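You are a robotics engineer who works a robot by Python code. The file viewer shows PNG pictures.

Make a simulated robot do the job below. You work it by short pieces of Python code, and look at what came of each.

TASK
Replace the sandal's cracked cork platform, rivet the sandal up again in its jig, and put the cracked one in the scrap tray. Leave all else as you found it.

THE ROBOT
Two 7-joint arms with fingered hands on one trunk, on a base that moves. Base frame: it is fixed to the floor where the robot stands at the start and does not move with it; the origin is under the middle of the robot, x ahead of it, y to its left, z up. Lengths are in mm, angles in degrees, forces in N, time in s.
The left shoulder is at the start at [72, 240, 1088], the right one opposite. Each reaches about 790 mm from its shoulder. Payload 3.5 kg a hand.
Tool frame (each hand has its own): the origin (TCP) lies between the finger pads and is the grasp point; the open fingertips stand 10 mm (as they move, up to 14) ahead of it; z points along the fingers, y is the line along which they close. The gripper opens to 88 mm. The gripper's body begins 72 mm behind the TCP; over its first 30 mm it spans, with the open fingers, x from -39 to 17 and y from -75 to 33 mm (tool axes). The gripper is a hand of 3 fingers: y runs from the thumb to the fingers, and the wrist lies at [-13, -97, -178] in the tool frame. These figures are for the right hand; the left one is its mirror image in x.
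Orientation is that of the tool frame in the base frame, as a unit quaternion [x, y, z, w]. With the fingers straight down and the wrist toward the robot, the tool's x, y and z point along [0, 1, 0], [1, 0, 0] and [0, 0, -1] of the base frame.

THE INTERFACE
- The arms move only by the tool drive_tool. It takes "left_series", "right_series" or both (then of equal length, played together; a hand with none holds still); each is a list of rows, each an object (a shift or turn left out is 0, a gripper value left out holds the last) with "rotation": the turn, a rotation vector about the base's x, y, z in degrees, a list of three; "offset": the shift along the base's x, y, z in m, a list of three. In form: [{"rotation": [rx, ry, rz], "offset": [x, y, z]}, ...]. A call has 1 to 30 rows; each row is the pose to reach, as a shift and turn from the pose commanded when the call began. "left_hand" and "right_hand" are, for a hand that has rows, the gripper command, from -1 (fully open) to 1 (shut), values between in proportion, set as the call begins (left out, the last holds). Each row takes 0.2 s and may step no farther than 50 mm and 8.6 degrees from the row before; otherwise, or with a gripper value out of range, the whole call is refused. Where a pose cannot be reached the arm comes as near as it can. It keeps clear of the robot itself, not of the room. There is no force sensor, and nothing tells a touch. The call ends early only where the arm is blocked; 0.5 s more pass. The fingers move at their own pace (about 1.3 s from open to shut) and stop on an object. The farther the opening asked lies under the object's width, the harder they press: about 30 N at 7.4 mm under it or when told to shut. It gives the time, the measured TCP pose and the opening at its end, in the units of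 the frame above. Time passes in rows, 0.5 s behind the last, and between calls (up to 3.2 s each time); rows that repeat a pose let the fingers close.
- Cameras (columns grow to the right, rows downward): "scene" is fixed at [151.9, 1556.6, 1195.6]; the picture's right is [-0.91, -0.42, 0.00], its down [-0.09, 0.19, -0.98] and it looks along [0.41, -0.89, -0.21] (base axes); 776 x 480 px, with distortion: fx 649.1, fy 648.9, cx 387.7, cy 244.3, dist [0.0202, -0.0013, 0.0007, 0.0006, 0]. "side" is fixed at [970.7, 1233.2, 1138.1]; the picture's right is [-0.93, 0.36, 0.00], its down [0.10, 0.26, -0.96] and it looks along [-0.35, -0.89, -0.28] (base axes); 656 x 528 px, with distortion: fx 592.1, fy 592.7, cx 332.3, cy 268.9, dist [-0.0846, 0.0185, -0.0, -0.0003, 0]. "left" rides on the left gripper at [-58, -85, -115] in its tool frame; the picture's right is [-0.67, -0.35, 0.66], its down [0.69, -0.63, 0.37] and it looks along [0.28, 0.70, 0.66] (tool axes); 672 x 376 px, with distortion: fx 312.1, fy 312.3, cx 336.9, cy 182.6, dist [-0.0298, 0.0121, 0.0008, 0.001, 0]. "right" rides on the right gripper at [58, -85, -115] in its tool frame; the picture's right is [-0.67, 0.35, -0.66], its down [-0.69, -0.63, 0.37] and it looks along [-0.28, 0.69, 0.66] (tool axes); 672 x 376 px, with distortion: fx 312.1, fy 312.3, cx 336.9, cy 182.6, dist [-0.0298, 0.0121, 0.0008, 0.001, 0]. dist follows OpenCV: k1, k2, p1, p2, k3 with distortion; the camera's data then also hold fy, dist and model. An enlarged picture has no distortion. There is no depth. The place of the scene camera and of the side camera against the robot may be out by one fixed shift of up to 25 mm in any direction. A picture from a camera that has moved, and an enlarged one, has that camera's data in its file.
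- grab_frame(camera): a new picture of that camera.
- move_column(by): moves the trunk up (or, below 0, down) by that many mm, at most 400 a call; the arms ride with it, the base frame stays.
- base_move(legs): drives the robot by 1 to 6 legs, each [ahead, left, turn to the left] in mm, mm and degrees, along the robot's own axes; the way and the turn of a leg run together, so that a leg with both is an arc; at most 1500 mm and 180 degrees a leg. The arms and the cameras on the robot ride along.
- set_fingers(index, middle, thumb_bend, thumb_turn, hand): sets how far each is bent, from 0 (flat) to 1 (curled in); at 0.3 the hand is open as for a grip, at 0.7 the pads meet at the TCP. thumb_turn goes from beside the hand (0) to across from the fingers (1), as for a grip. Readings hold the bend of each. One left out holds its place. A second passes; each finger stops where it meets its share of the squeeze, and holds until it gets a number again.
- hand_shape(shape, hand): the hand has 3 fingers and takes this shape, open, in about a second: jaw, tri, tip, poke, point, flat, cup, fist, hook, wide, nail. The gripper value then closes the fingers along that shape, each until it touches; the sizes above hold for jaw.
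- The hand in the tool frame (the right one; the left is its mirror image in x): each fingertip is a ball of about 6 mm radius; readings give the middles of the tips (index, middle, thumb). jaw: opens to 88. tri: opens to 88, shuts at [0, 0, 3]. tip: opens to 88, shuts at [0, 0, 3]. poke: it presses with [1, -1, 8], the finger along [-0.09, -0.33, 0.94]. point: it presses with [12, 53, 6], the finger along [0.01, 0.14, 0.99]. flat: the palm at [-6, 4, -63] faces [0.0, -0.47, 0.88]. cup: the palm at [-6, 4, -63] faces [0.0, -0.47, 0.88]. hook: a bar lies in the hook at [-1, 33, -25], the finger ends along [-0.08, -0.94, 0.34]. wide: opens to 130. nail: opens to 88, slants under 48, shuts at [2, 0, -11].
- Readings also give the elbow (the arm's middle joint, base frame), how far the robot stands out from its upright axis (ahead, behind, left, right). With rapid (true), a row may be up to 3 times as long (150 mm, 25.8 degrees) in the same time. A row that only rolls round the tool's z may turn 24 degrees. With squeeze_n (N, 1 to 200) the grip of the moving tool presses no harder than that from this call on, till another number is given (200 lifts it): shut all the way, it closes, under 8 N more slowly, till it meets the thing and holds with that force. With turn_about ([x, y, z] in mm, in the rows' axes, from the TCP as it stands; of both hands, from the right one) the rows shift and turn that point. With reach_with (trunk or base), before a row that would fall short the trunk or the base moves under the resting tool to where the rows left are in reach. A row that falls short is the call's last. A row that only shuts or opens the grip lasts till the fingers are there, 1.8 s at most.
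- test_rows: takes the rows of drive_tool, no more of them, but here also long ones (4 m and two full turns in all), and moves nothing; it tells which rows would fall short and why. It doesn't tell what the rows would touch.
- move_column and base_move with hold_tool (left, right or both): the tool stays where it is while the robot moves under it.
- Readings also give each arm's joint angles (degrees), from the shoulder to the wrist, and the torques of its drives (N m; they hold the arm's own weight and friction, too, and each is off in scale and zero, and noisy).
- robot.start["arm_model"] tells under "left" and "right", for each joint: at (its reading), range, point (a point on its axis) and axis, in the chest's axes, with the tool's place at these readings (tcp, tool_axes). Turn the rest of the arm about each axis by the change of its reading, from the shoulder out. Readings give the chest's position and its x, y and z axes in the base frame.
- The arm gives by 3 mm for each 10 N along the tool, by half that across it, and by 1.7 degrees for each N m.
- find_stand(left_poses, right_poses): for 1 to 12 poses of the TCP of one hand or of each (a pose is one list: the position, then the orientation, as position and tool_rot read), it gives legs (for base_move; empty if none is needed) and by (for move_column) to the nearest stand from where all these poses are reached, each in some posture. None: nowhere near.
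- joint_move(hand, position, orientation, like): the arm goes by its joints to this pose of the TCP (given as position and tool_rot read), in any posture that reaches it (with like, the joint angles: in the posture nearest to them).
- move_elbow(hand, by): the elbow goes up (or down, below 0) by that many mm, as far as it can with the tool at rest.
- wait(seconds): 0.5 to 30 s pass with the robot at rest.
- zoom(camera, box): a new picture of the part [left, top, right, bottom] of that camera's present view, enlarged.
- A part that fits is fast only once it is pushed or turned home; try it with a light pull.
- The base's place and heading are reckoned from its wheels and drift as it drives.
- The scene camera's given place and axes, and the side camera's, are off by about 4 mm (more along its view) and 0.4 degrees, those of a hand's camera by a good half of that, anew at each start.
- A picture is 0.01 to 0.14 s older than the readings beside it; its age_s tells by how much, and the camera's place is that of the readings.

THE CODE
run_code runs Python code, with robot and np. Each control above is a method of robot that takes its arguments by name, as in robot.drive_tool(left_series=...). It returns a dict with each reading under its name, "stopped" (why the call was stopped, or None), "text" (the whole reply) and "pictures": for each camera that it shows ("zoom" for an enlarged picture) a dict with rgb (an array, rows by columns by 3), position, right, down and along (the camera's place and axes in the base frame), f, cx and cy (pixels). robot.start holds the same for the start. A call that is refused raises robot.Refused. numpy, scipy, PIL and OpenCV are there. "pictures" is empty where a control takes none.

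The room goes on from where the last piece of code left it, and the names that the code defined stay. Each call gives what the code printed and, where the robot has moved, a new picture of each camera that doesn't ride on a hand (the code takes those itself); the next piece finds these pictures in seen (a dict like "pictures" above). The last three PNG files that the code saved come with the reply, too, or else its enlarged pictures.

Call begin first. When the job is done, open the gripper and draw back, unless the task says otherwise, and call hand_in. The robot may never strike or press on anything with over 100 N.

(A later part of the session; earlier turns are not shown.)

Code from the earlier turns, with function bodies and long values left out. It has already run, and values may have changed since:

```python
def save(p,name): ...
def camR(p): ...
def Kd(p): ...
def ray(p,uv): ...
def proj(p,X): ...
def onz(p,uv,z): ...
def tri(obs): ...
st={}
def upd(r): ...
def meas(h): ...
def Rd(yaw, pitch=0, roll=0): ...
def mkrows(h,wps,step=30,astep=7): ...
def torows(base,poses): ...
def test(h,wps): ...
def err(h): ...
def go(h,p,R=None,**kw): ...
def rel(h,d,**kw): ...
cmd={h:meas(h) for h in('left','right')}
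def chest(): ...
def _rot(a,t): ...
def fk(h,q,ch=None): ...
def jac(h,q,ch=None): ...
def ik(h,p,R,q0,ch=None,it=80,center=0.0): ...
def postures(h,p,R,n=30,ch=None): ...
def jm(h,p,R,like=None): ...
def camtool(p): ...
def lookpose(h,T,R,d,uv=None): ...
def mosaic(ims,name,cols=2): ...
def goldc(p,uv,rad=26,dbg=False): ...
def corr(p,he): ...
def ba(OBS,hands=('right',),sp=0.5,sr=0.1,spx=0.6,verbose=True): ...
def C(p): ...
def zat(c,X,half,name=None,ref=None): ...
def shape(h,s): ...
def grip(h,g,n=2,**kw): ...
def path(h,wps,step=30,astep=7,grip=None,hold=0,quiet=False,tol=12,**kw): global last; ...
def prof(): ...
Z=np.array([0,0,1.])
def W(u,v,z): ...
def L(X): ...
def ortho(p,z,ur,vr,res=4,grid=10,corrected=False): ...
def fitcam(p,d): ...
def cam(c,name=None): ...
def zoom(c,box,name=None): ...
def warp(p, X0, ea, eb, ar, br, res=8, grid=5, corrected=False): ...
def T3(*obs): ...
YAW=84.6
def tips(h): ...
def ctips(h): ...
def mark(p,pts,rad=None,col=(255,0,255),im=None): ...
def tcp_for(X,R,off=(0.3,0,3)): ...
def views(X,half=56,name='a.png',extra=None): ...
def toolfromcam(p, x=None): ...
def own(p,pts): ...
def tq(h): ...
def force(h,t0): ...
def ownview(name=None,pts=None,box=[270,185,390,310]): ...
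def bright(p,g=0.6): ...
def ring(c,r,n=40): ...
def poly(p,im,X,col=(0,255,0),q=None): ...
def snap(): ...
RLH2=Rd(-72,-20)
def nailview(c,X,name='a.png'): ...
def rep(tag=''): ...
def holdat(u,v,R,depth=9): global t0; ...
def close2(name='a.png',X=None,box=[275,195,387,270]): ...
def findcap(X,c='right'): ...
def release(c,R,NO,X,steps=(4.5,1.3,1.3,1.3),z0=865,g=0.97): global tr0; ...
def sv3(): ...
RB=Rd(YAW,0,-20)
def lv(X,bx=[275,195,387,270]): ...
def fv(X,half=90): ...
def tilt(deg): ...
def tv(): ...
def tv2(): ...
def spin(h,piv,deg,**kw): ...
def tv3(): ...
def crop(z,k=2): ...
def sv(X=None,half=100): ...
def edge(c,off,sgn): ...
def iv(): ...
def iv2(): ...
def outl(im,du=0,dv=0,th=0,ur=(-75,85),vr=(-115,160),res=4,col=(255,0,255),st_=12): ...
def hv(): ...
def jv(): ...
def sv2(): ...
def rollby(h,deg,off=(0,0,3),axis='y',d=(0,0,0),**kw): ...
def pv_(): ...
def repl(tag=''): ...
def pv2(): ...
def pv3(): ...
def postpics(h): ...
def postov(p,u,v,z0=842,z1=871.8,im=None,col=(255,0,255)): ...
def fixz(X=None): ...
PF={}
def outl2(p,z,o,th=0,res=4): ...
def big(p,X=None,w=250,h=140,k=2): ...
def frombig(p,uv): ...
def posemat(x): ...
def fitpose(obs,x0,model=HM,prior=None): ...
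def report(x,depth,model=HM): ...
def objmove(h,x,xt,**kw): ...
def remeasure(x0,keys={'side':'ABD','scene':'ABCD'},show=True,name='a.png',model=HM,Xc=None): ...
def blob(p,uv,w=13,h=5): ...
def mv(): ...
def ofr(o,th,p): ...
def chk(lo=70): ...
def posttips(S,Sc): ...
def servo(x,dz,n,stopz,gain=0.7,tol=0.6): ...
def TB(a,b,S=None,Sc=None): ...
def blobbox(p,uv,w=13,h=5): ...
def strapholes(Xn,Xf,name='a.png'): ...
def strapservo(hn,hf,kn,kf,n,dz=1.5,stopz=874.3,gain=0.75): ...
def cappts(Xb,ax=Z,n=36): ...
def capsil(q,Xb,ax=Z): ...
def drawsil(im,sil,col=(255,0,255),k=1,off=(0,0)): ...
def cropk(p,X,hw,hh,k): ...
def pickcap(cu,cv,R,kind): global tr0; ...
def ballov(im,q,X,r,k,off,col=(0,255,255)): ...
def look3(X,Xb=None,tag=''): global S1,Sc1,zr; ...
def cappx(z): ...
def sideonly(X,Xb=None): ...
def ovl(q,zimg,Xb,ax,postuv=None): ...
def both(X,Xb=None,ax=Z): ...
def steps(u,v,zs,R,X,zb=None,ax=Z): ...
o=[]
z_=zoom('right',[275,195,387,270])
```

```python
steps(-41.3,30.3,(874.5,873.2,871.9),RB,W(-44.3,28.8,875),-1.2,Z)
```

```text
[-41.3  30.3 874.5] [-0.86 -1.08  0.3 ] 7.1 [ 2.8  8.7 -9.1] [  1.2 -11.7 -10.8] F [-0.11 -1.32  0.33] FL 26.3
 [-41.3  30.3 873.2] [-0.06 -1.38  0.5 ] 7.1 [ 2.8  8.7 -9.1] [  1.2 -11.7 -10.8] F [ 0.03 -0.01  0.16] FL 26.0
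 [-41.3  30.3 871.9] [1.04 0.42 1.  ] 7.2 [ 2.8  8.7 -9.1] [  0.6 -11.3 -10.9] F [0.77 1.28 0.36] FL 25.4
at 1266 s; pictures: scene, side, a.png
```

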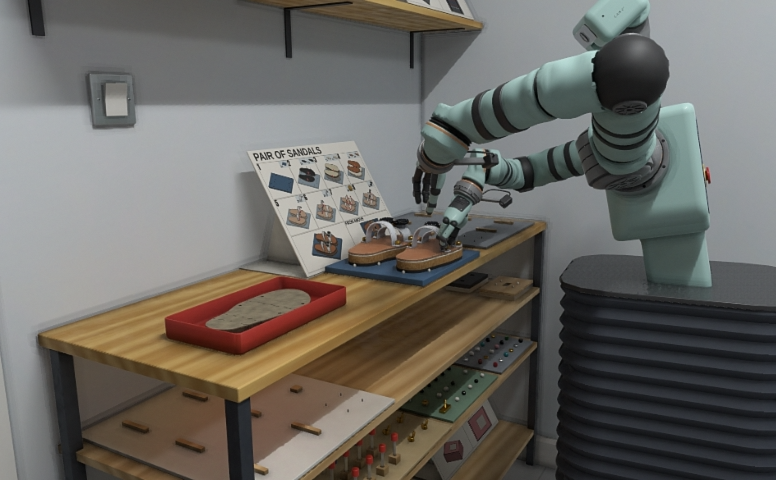

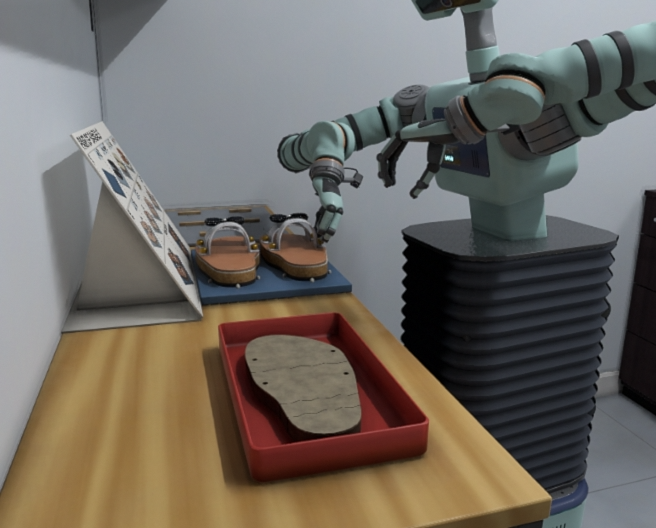

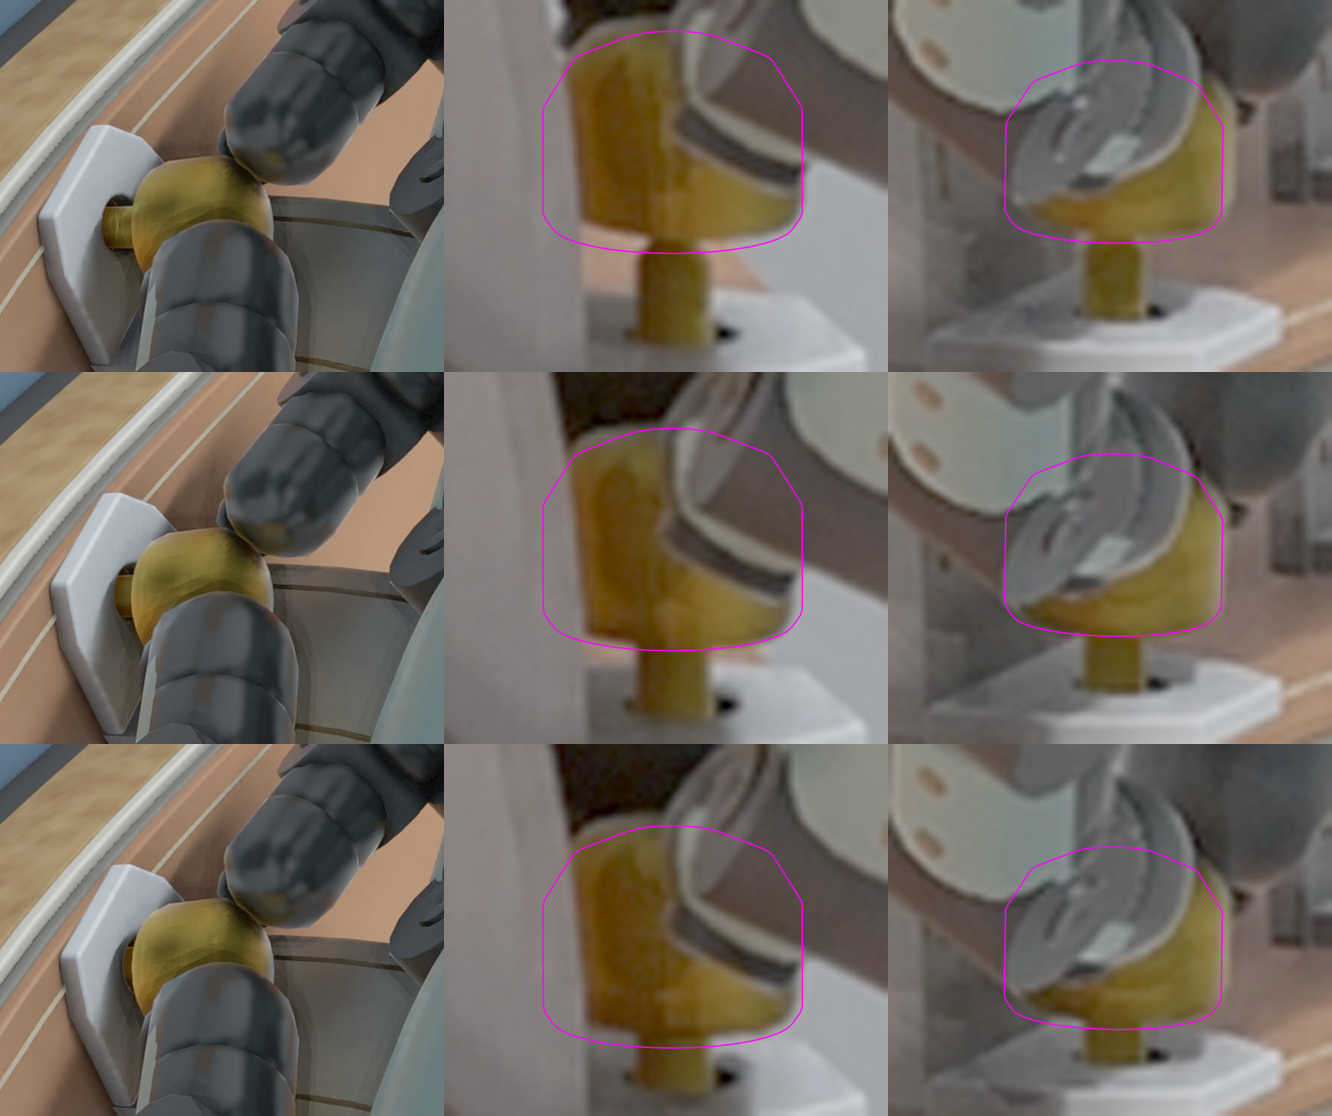

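```python
steps(-41.3,30.2,(870.5,869.0,867.5),RB,W(-44.3,28.8,875),-1.2,Z)
```

```text
[-41.3  30.2 870.5] [ 0.35 -0.28  0.5 ] 7.2 [ 2.8  8.7 -9.1] [  2.1 -11.  -11.2] F [-0.53  0.37  0.69] FL 25.5
 [-41.3  30.2 869. ] [0.85 0.52 0.2 ] 7.2 [ 2.8  8.7 -9.1] [  2.1 -11.  -11.2] F [0.78 1.44 0.16] FL 24.8
 [-41.3  30.2 867.5] [ 2.05 -0.68  0.6 ] 7.2 [  3.    8.6 -11.9] [  1.9 -10.9 -11.6] F [ 0.2  -0.16  1.7 ] FL 27.4
at 1269 s; pictures: scene, side, a.png
```

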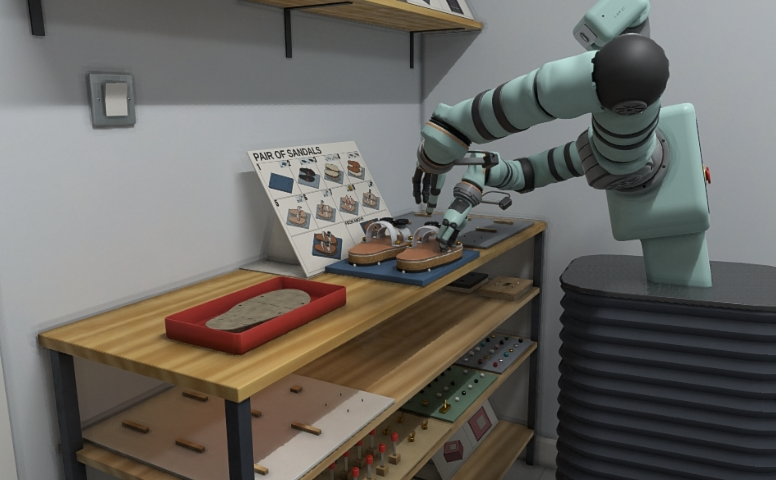

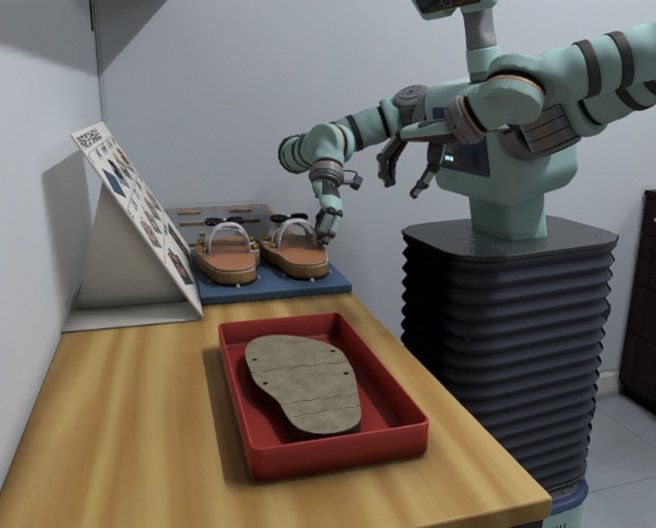

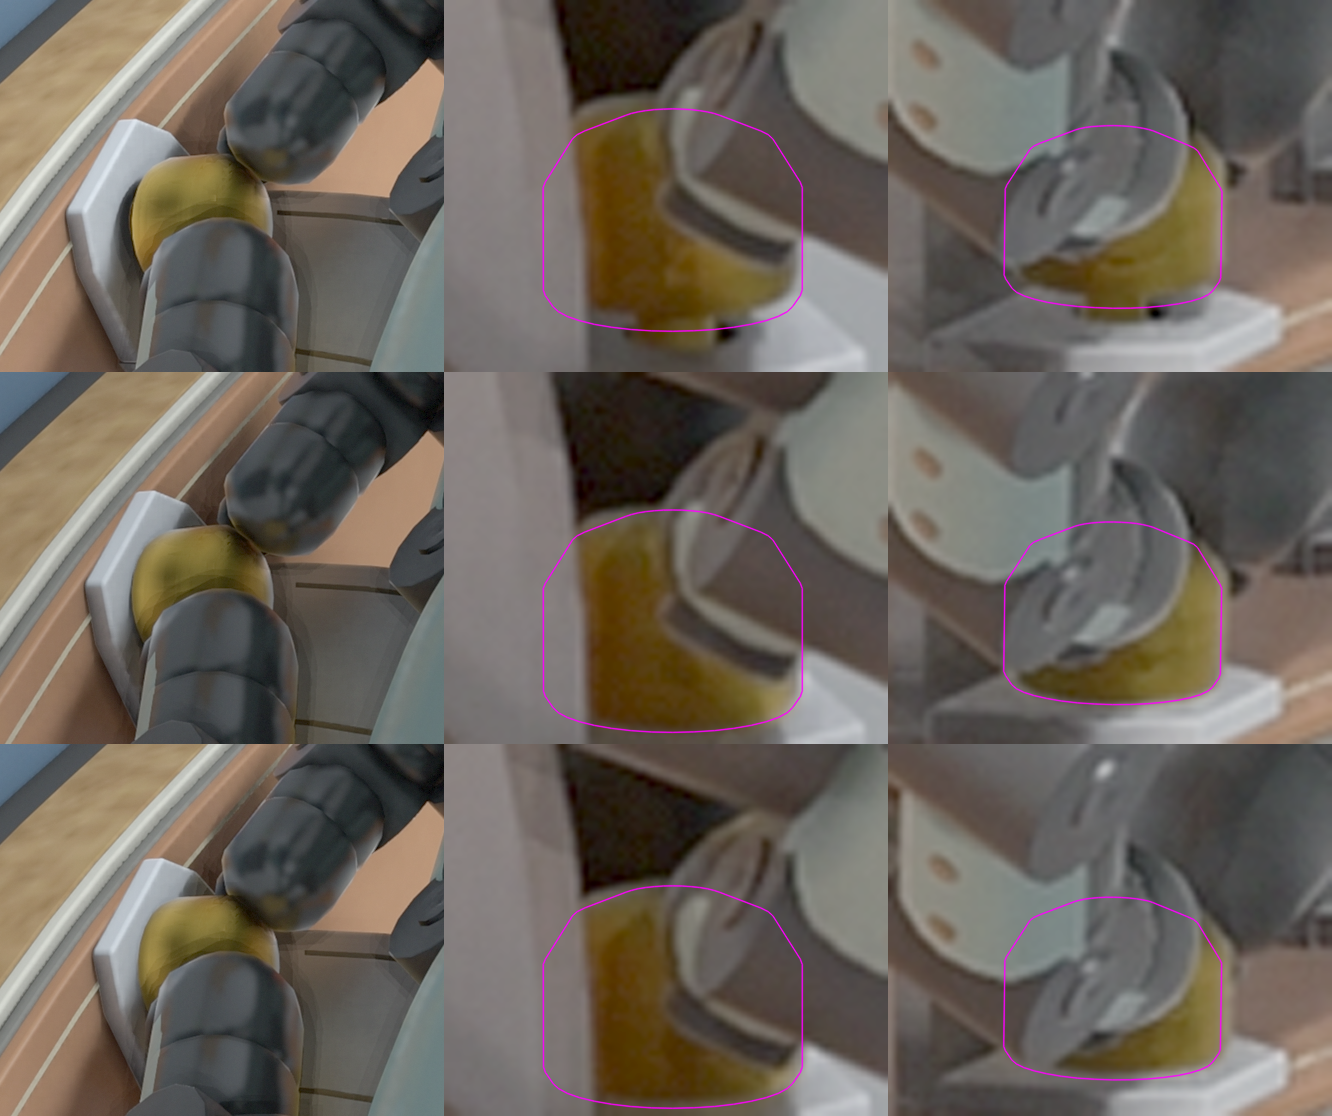

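```python
grip('right',0.66,n=4,squeeze_n=5); rep()
go('right',W(-42,30.2,877),RB,step=2,quiet=True); rep()
go('right',W(-49,30.2,902),RB,step=6,quiet=True); rep()
go('right',W(-55,20,960),RB,step=12,quiet=True)
S1,Sc1=fixz(); BEFORE=(S1,Sc1)
save(big(S1),'b.png'); save(big(Sc1),'c.png')
print(RLH2, L(cmd['left'][0]))
```

```text
right grip 0.66 w 16.1 [[2.0, 14.6, -11.2], [-7.6, -2.8, -40.4], [1.2, -13.3, -12.2]] [0.72, 0.93, 0.5, 1.0]
 [-41.3  30.2 867.5] [ 1.55 -0.58  0.3 ] 16.1 [  2.   14.6 -11.2] [  1.2 -13.3 -12.2] F [ 0.   -0.98  0.12] FL 25.9
 [-42.   30.2 877. ] [1.25 0.25 0.  ] 16.1 [  2.   14.6 -11.2] [  1.6 -14.  -11.8] F [-0.45 -0.47 -0.41] FL 26.4
 [-49.   30.2 902. ] [-0.29  0.59  0.7 ] 16.1 [  2.   14.6 -11.2] [  1.6 -14.  -11.8] F [-0.77 -0.92  0.39] FL 27.4
[[ 0.95  0.29  0.11]
 [ 0.31 -0.89 -0.33]
 [ 0.    0.34 -0.94]] [-107.3   252.07 1005.32]
at 1275 s; pictures: scene, side, b.png, c.png
```

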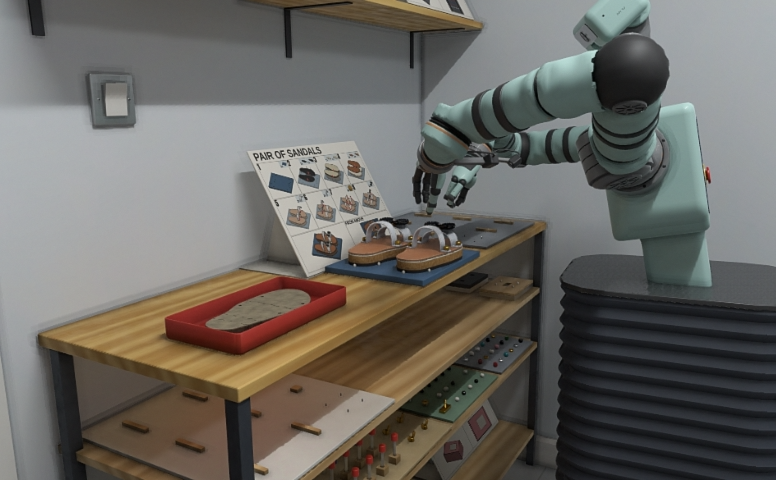

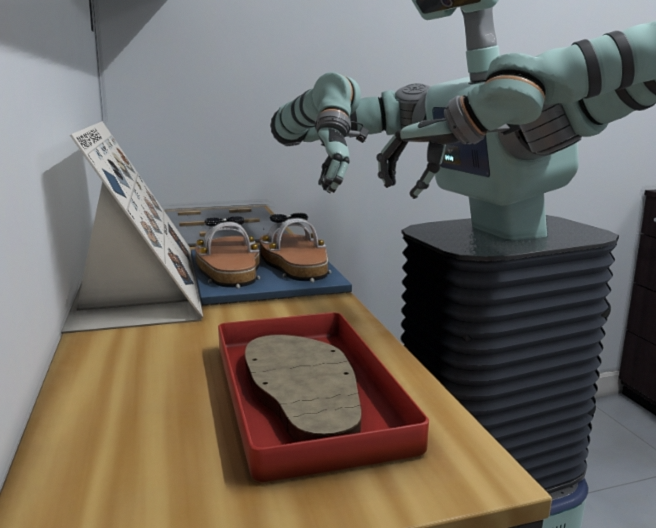

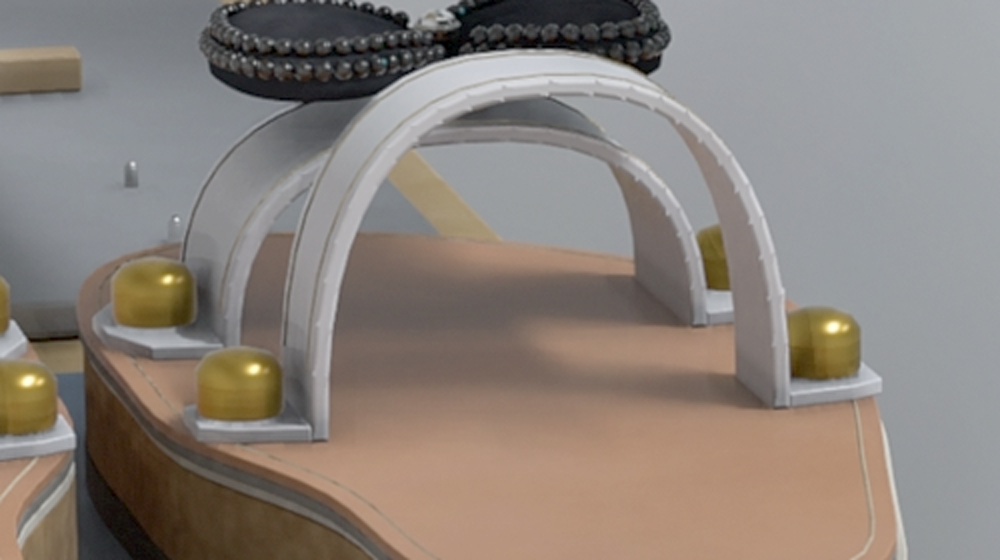

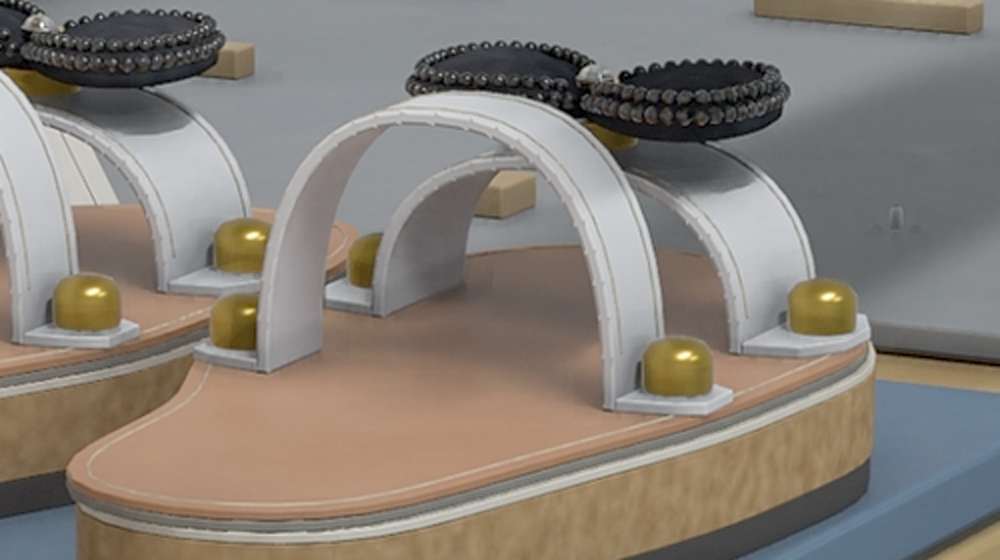

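```python
go('right',W(-40,0,985),RB,step=15,quiet=True)
shape('right','poke')
for p_ in (-20,20):
    R_=Rd(YAW,p_,0); print(p_, (R_@np.array([-0.09,-0.33,0.94])).round(2))
print(st['right_fingertips'],st['right_bend'])
mosaic([bright(zat('side',W(-40,0,1020),110)),bright(zat('scene',W(-40,0,1020),110))],'a.png')
```

```text
poke [[2.4, 1.1, 3.5], [-8.1, -2.8, -38.7], [12.5, 1.3, -30.7]] 0.0 [0.7, 0.91, 1.0, 0.89]
-20 [ 0.09  0.   -1.  ]
20 [ 0.03 -0.64 -0.77]
[[2.4, 1.1, 3.5], [-8.1, -2.8, -38.7], [12.5, 1.3, -30.7]] [0.7, 0.91, 1.0, 0.89]
at 1277 s; pictures: scene, side, a.png
```

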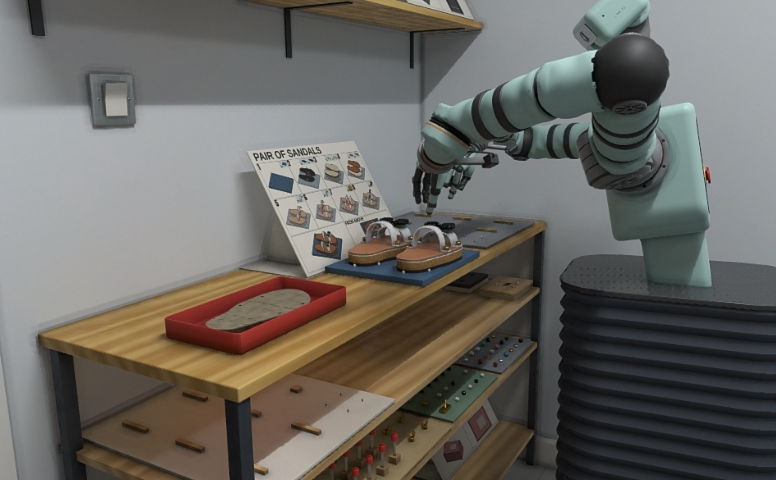

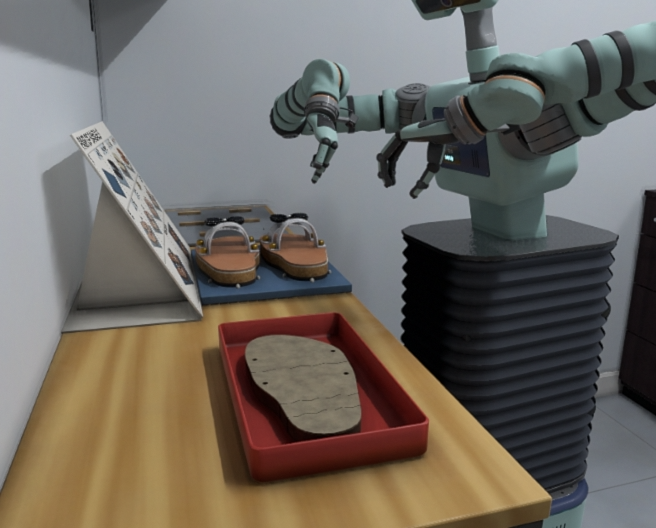

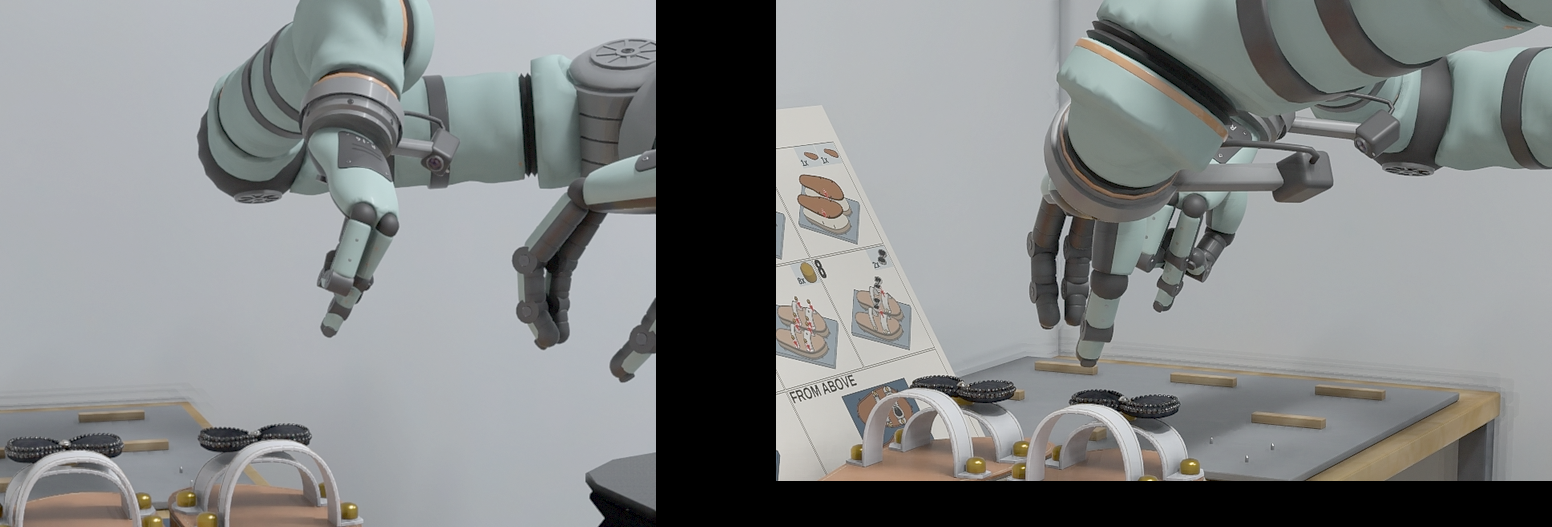

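```python
PO=(1.8,0.8,3.0)
RPN=Rd(YAW,-18,-12); RPF=Rd(YAW,-18,12)
CAP={'A':(-44.4,29.2),'B':(-46.0,-31.0),'C':(43.9,29.5),'D':(46.0,-30.5)}
go('right',tcp_for(W(-46,29.2,950),RPN,PO),RPN,step=15,astep=5); print(st['right_joint angles'])
go('right',tcp_for(W(*CAP['A'],905),RPN,PO),RPN,step=10,quiet=True)
go('right',tcp_for(W(*CAP['A'],887),RPN,PO),RPN,step=4,quiet=True); tr0=tq('right'); rep(); print(L(tips('right')[0]))
look3(W(-44.3,28.8,880)); save(big(S1,W(0,10,900)),'c.png')
```

```text
right at [619.2 259.2 954. ] err [ 0.36 -1.05  1.1 ] [-0.19 -0.05  0.04] w 0.0
[70.3, 39.0, -46.4, 118.9, 83.3, -67.0, 17.7]
 [-43.26  27.42 889.9 ] [ 0.66  0.9  -0.4 ] 0.0 [2.4 1.1 3.5] [  5.2  -2.1 -34.2] F [-0. -0. -0.] FL 26.2
[-44.3   30.63 886.1 ]
at 1281 s; pictures: scene, side, b.png, a.png, c.png
```

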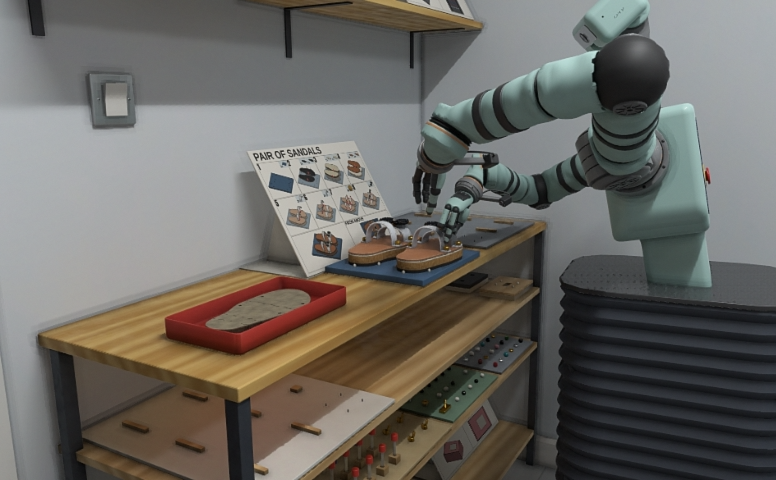

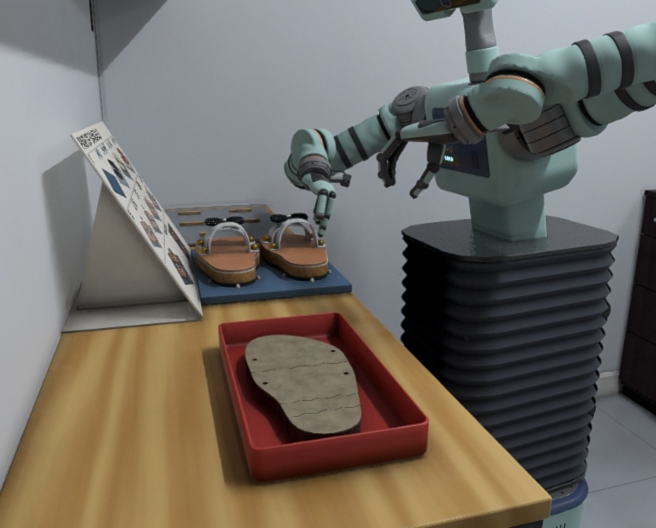

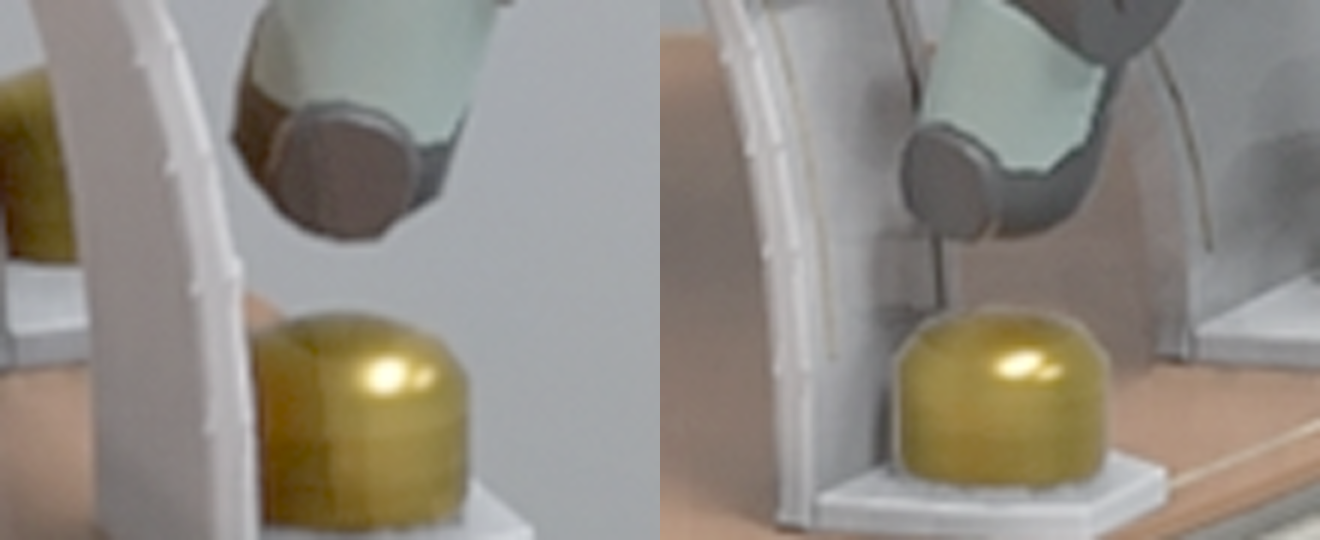

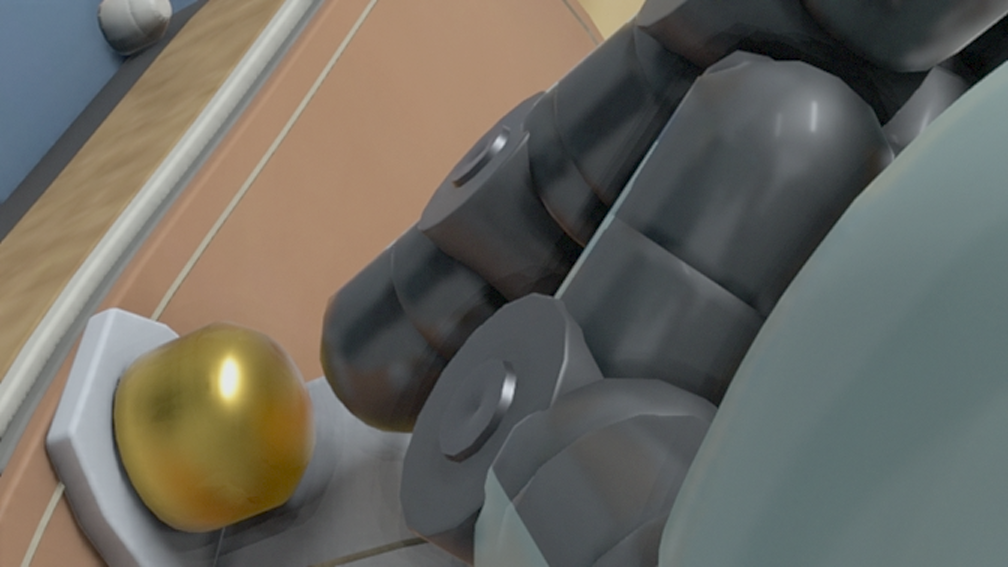

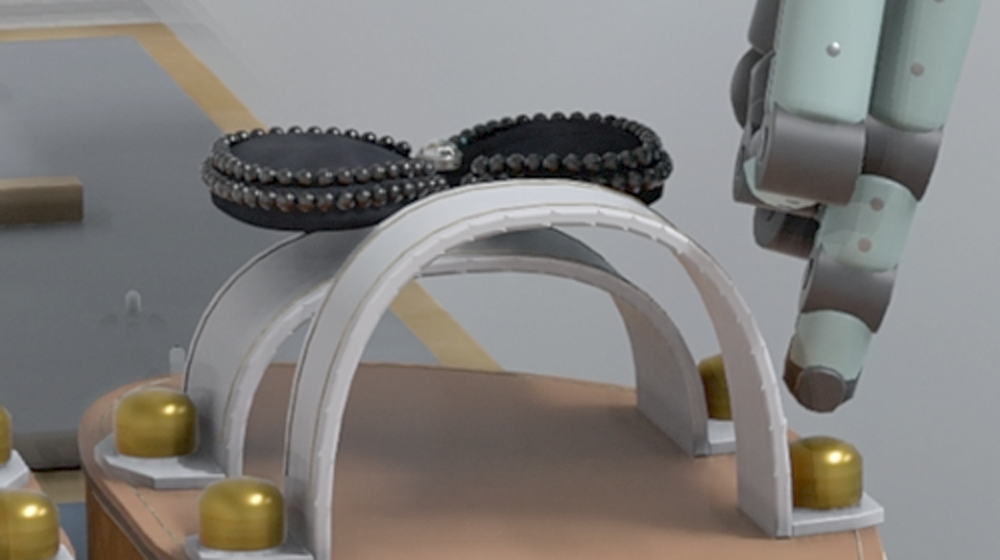

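```python
def press(k,R,zs,du=0,dv=0,fmax=19):
    u,v=CAP[k]; rows=[]; X=W(PF[k][0],PF[k][1],875)
    for z in zs:
        go('right',tcp_for(W(u+du,v+dv,z),R,PO),R,step=1,quiet=True); rep(); F=force('right',tr0)
        own=bright(zoom('right',[275,195,387,270]))[3:375,0:444]
        rows.append(np.hstack([own]+both(X,W(PF[k][0],PF[k][1],867.6))))
        if F[2]>fmax: break
    save(np.vstack(rows[-4:]),'a.png')
press('A',RPN,(882.5,880.5,878.5,876.5))
```

```text
[-43.26  27.42 885.4 ] [ 0.36  0.   -0.3 ] 0.0 [2.4 1.1 3.5] [  5.2  -2.1 -34.2] F [ 0.83  2.45 -0.93] FL 25.7
 [-43.26  27.42 883.4 ] [-0.04  0.5   0.9 ] 0.0 [2.4 1.1 3.5] [  5.2  -2.1 -34.2] F [0.67 0.95 1.72] FL 28.3
 [-43.26  27.42 881.4 ] [-0.54  0.4   2.5 ] 0.0 [2.4 1.1 3.5] [  5.2  -2.1 -34.2] F [1.73 4.2  3.  ] FL 26.1
 [-43.26  27.42 879.4 ] [-0.94 -0.2   4.5 ] 0.0 [2.4 1.1 3.5] [  5.2  -2.1 -34.2] F [2.32 1.4  8.59] FL 27.2
at 1285 s; pictures: scene, side, a.png
```

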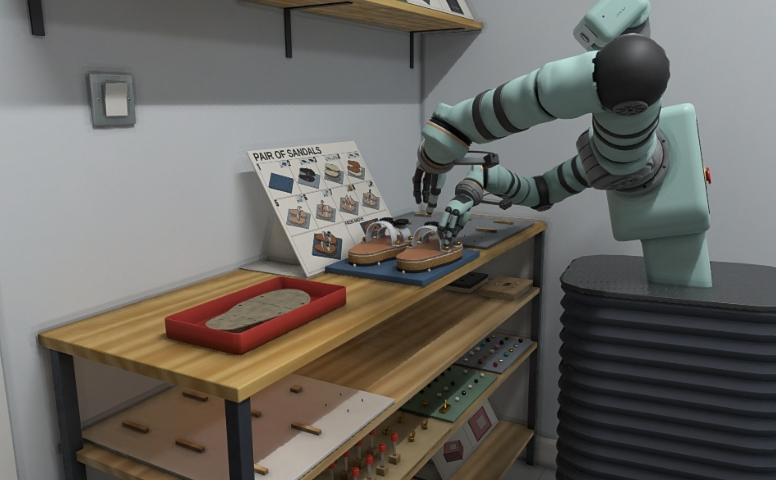

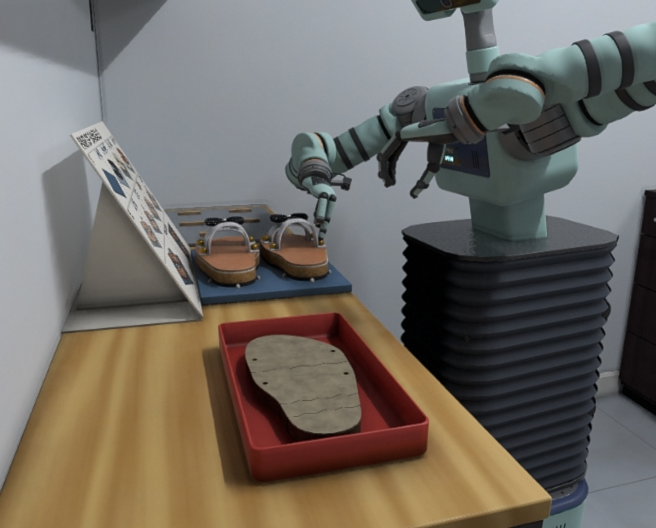

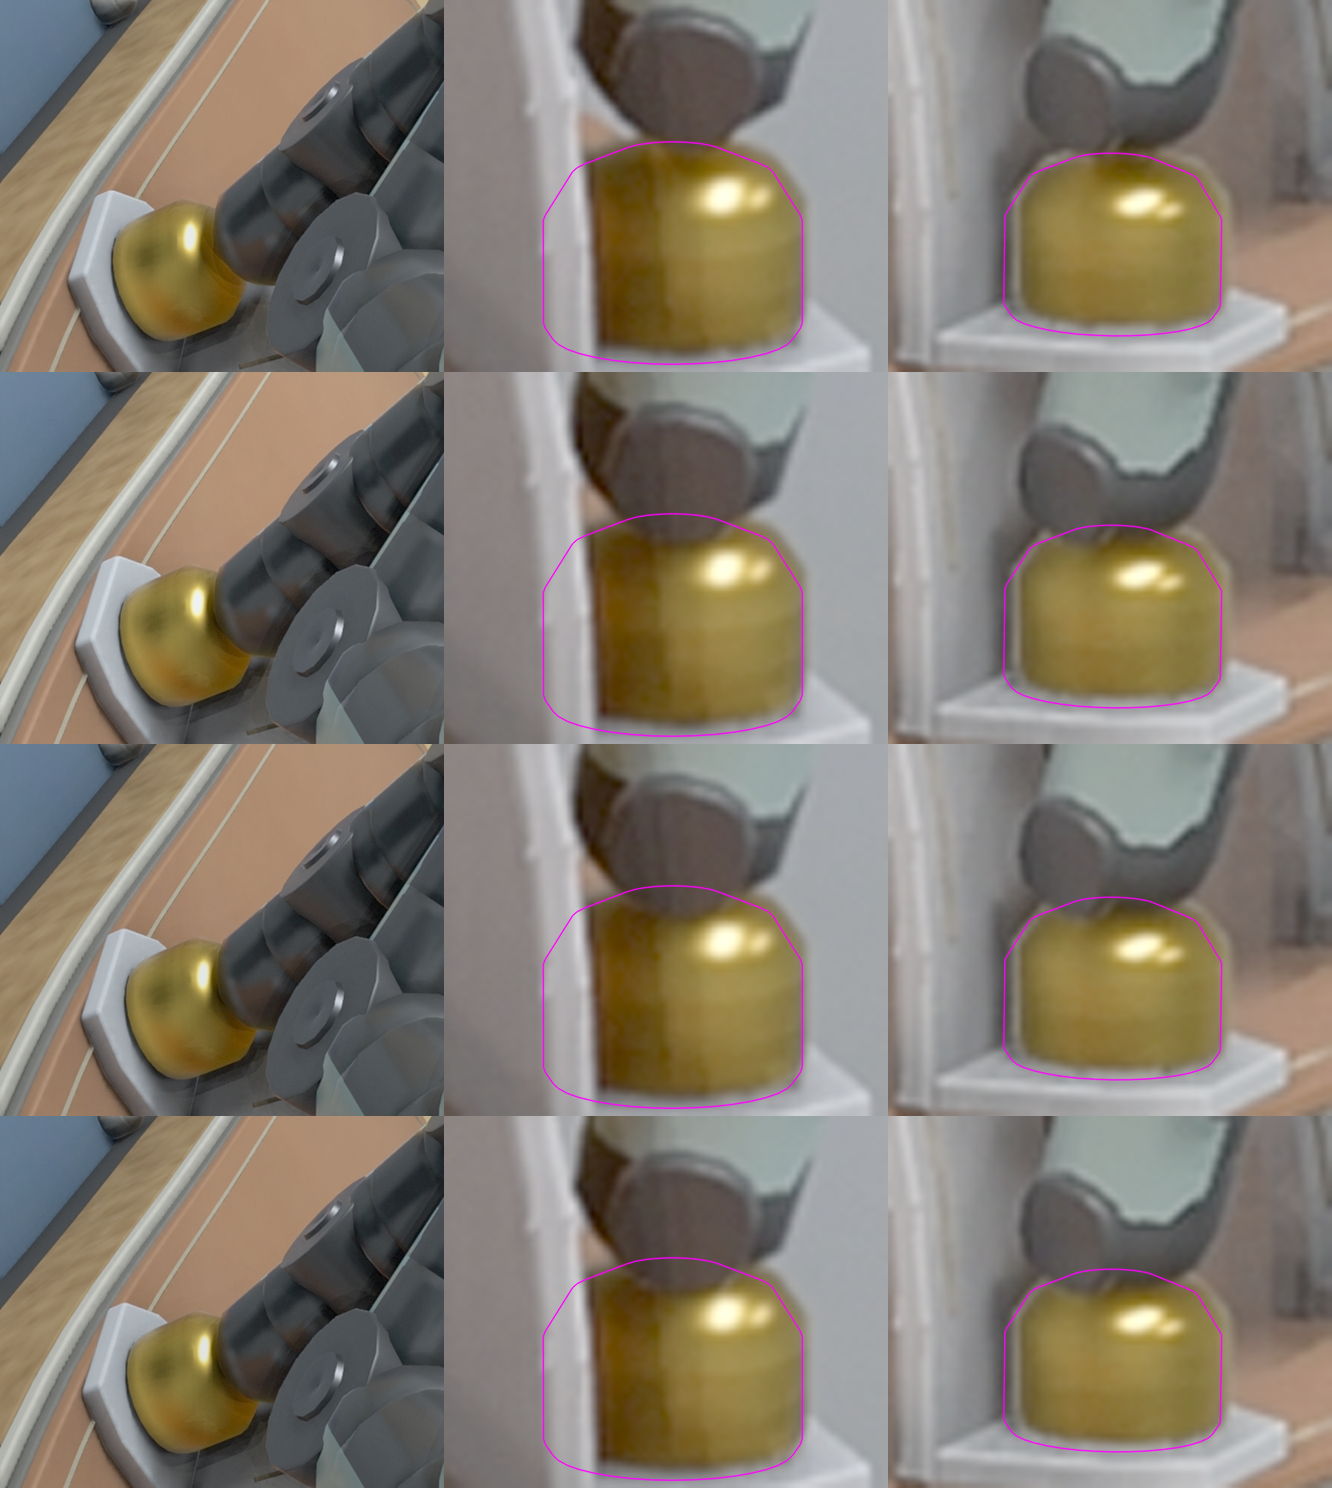

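```python
press('A',RPN,(875,873.5,872,870.5),fmax=20)
```

```text
[-43.26  27.42 877.9 ] [-0.14 -1.6   6.8 ] 0.0 [2.4 1.1 3.5] [  5.2  -2.1 -34.2] F [2.57 3.46 9.21] FL 27.2
 [-43.26  27.42 876.4 ] [-0.44 -2.1   7.8 ] 0.0 [1.4 2.2 2.9] [  5.2  -2.1 -34.2] F [ 2.34  2.47 12.05] FL 26.1
 [-43.26  27.42 874.9 ] [-1.34 -0.3   6.4 ] 0.0 [1.7 1.  3.9] [  5.2  -2.1 -34.2] F [ 2.48  4.83 13.1 ] FL 26.1
 [-43.26  27.42 873.4 ] [-1.74 -0.3   7.9 ] 0.0 [1.7 1.  3.9] [  5.5  -3.3 -35.6] F [ 3.14  4.47 14.85] FL 26.0
at 1288 s; pictures: scene, side, a.png
```

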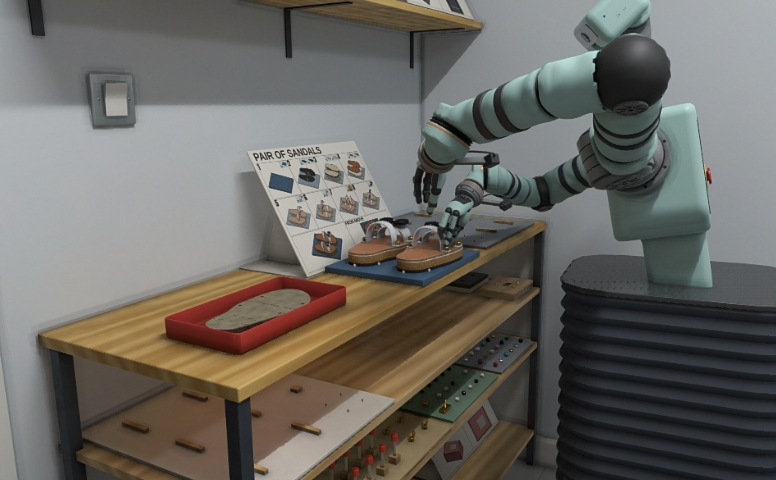

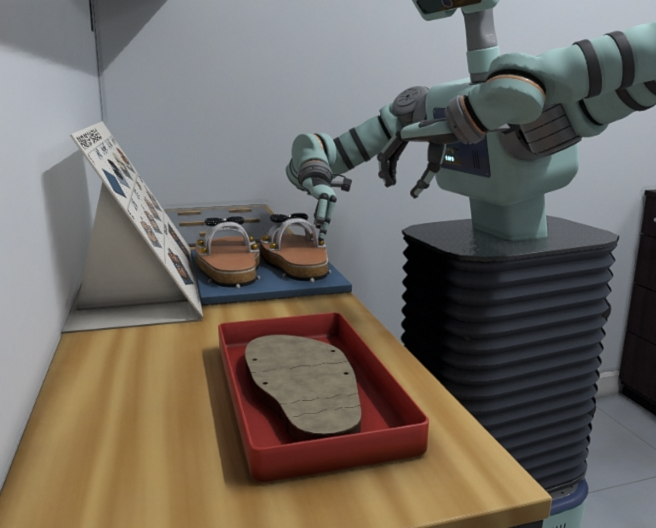

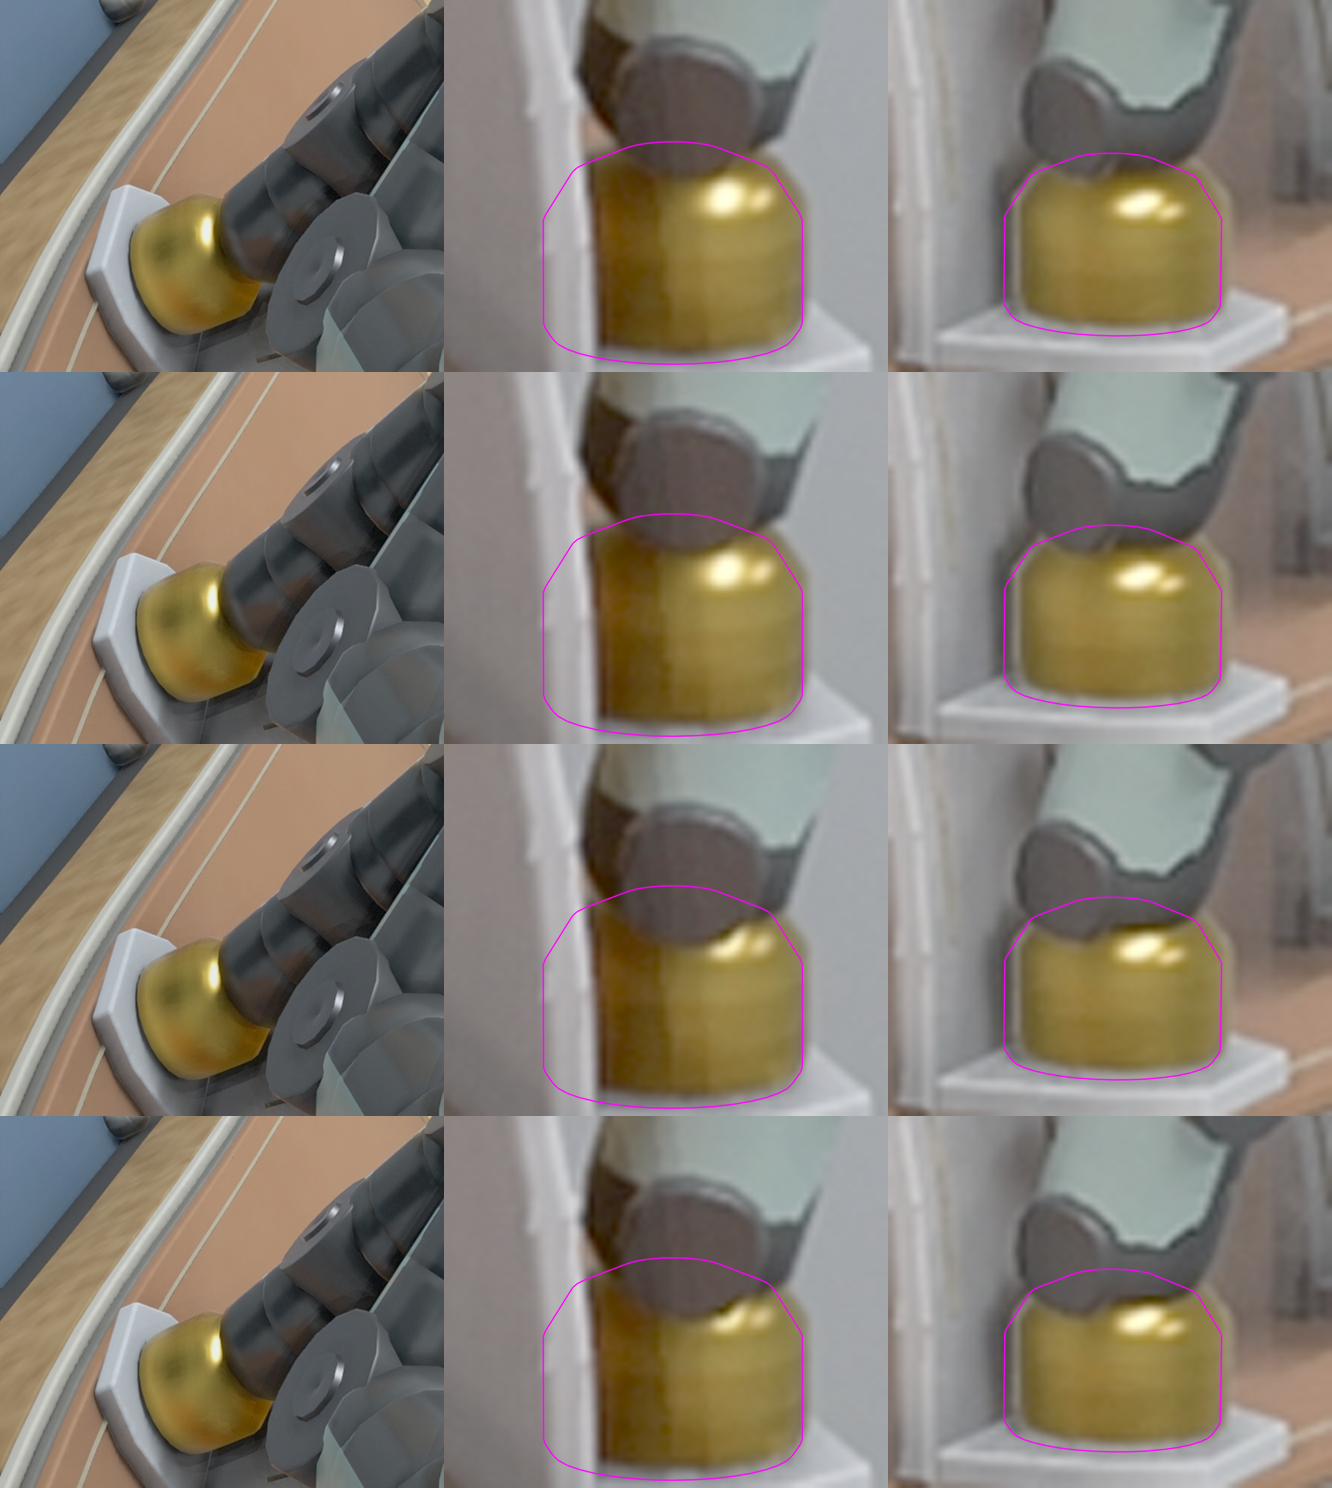

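```python
go('right',tcp_for(W(*CAP['A'],888),RPN,PO),RPN,step=3,quiet=True); rep()
go('right',tcp_for(W(-54,29,905),RPN,PO),RPN,step=8,quiet=True)
go('right',tcp_for(W(-56,-31.8,905),RPN,PO),RPN,step=12,quiet=True)
CAP['B']=(-45.8,-31.8)
go('right',tcp_for(W(*CAP['B'],887),RPN,PO),RPN,step=4,quiet=True); tr0=tq('right'); rep(); print(L(tips('right')[0]))
look3(W(-46,-31.6,880)); save(big(S1,W(0,10,900)),'c.png')
```

```text
[-43.26  27.42 890.9 ] [ 0.26 -0.7   0.9 ] 0.0 [ 1.5 -1.7  1.1] [  5.5  -3.3 -35.6] F [ 1.25  3.47 -1.45] FL 27.3
 [-44.66 -33.58 889.9 ] [ 1.9 -1.7  1.3] 0.0 [2.3 0.5 1.9] [  4.7  -2.7 -34.7] F [-0. -0. -0.] FL 26.1
[-44.46 -33.9  889.13]
at 1294 s; pictures: scene, side, b.png, a.png, c.png
```

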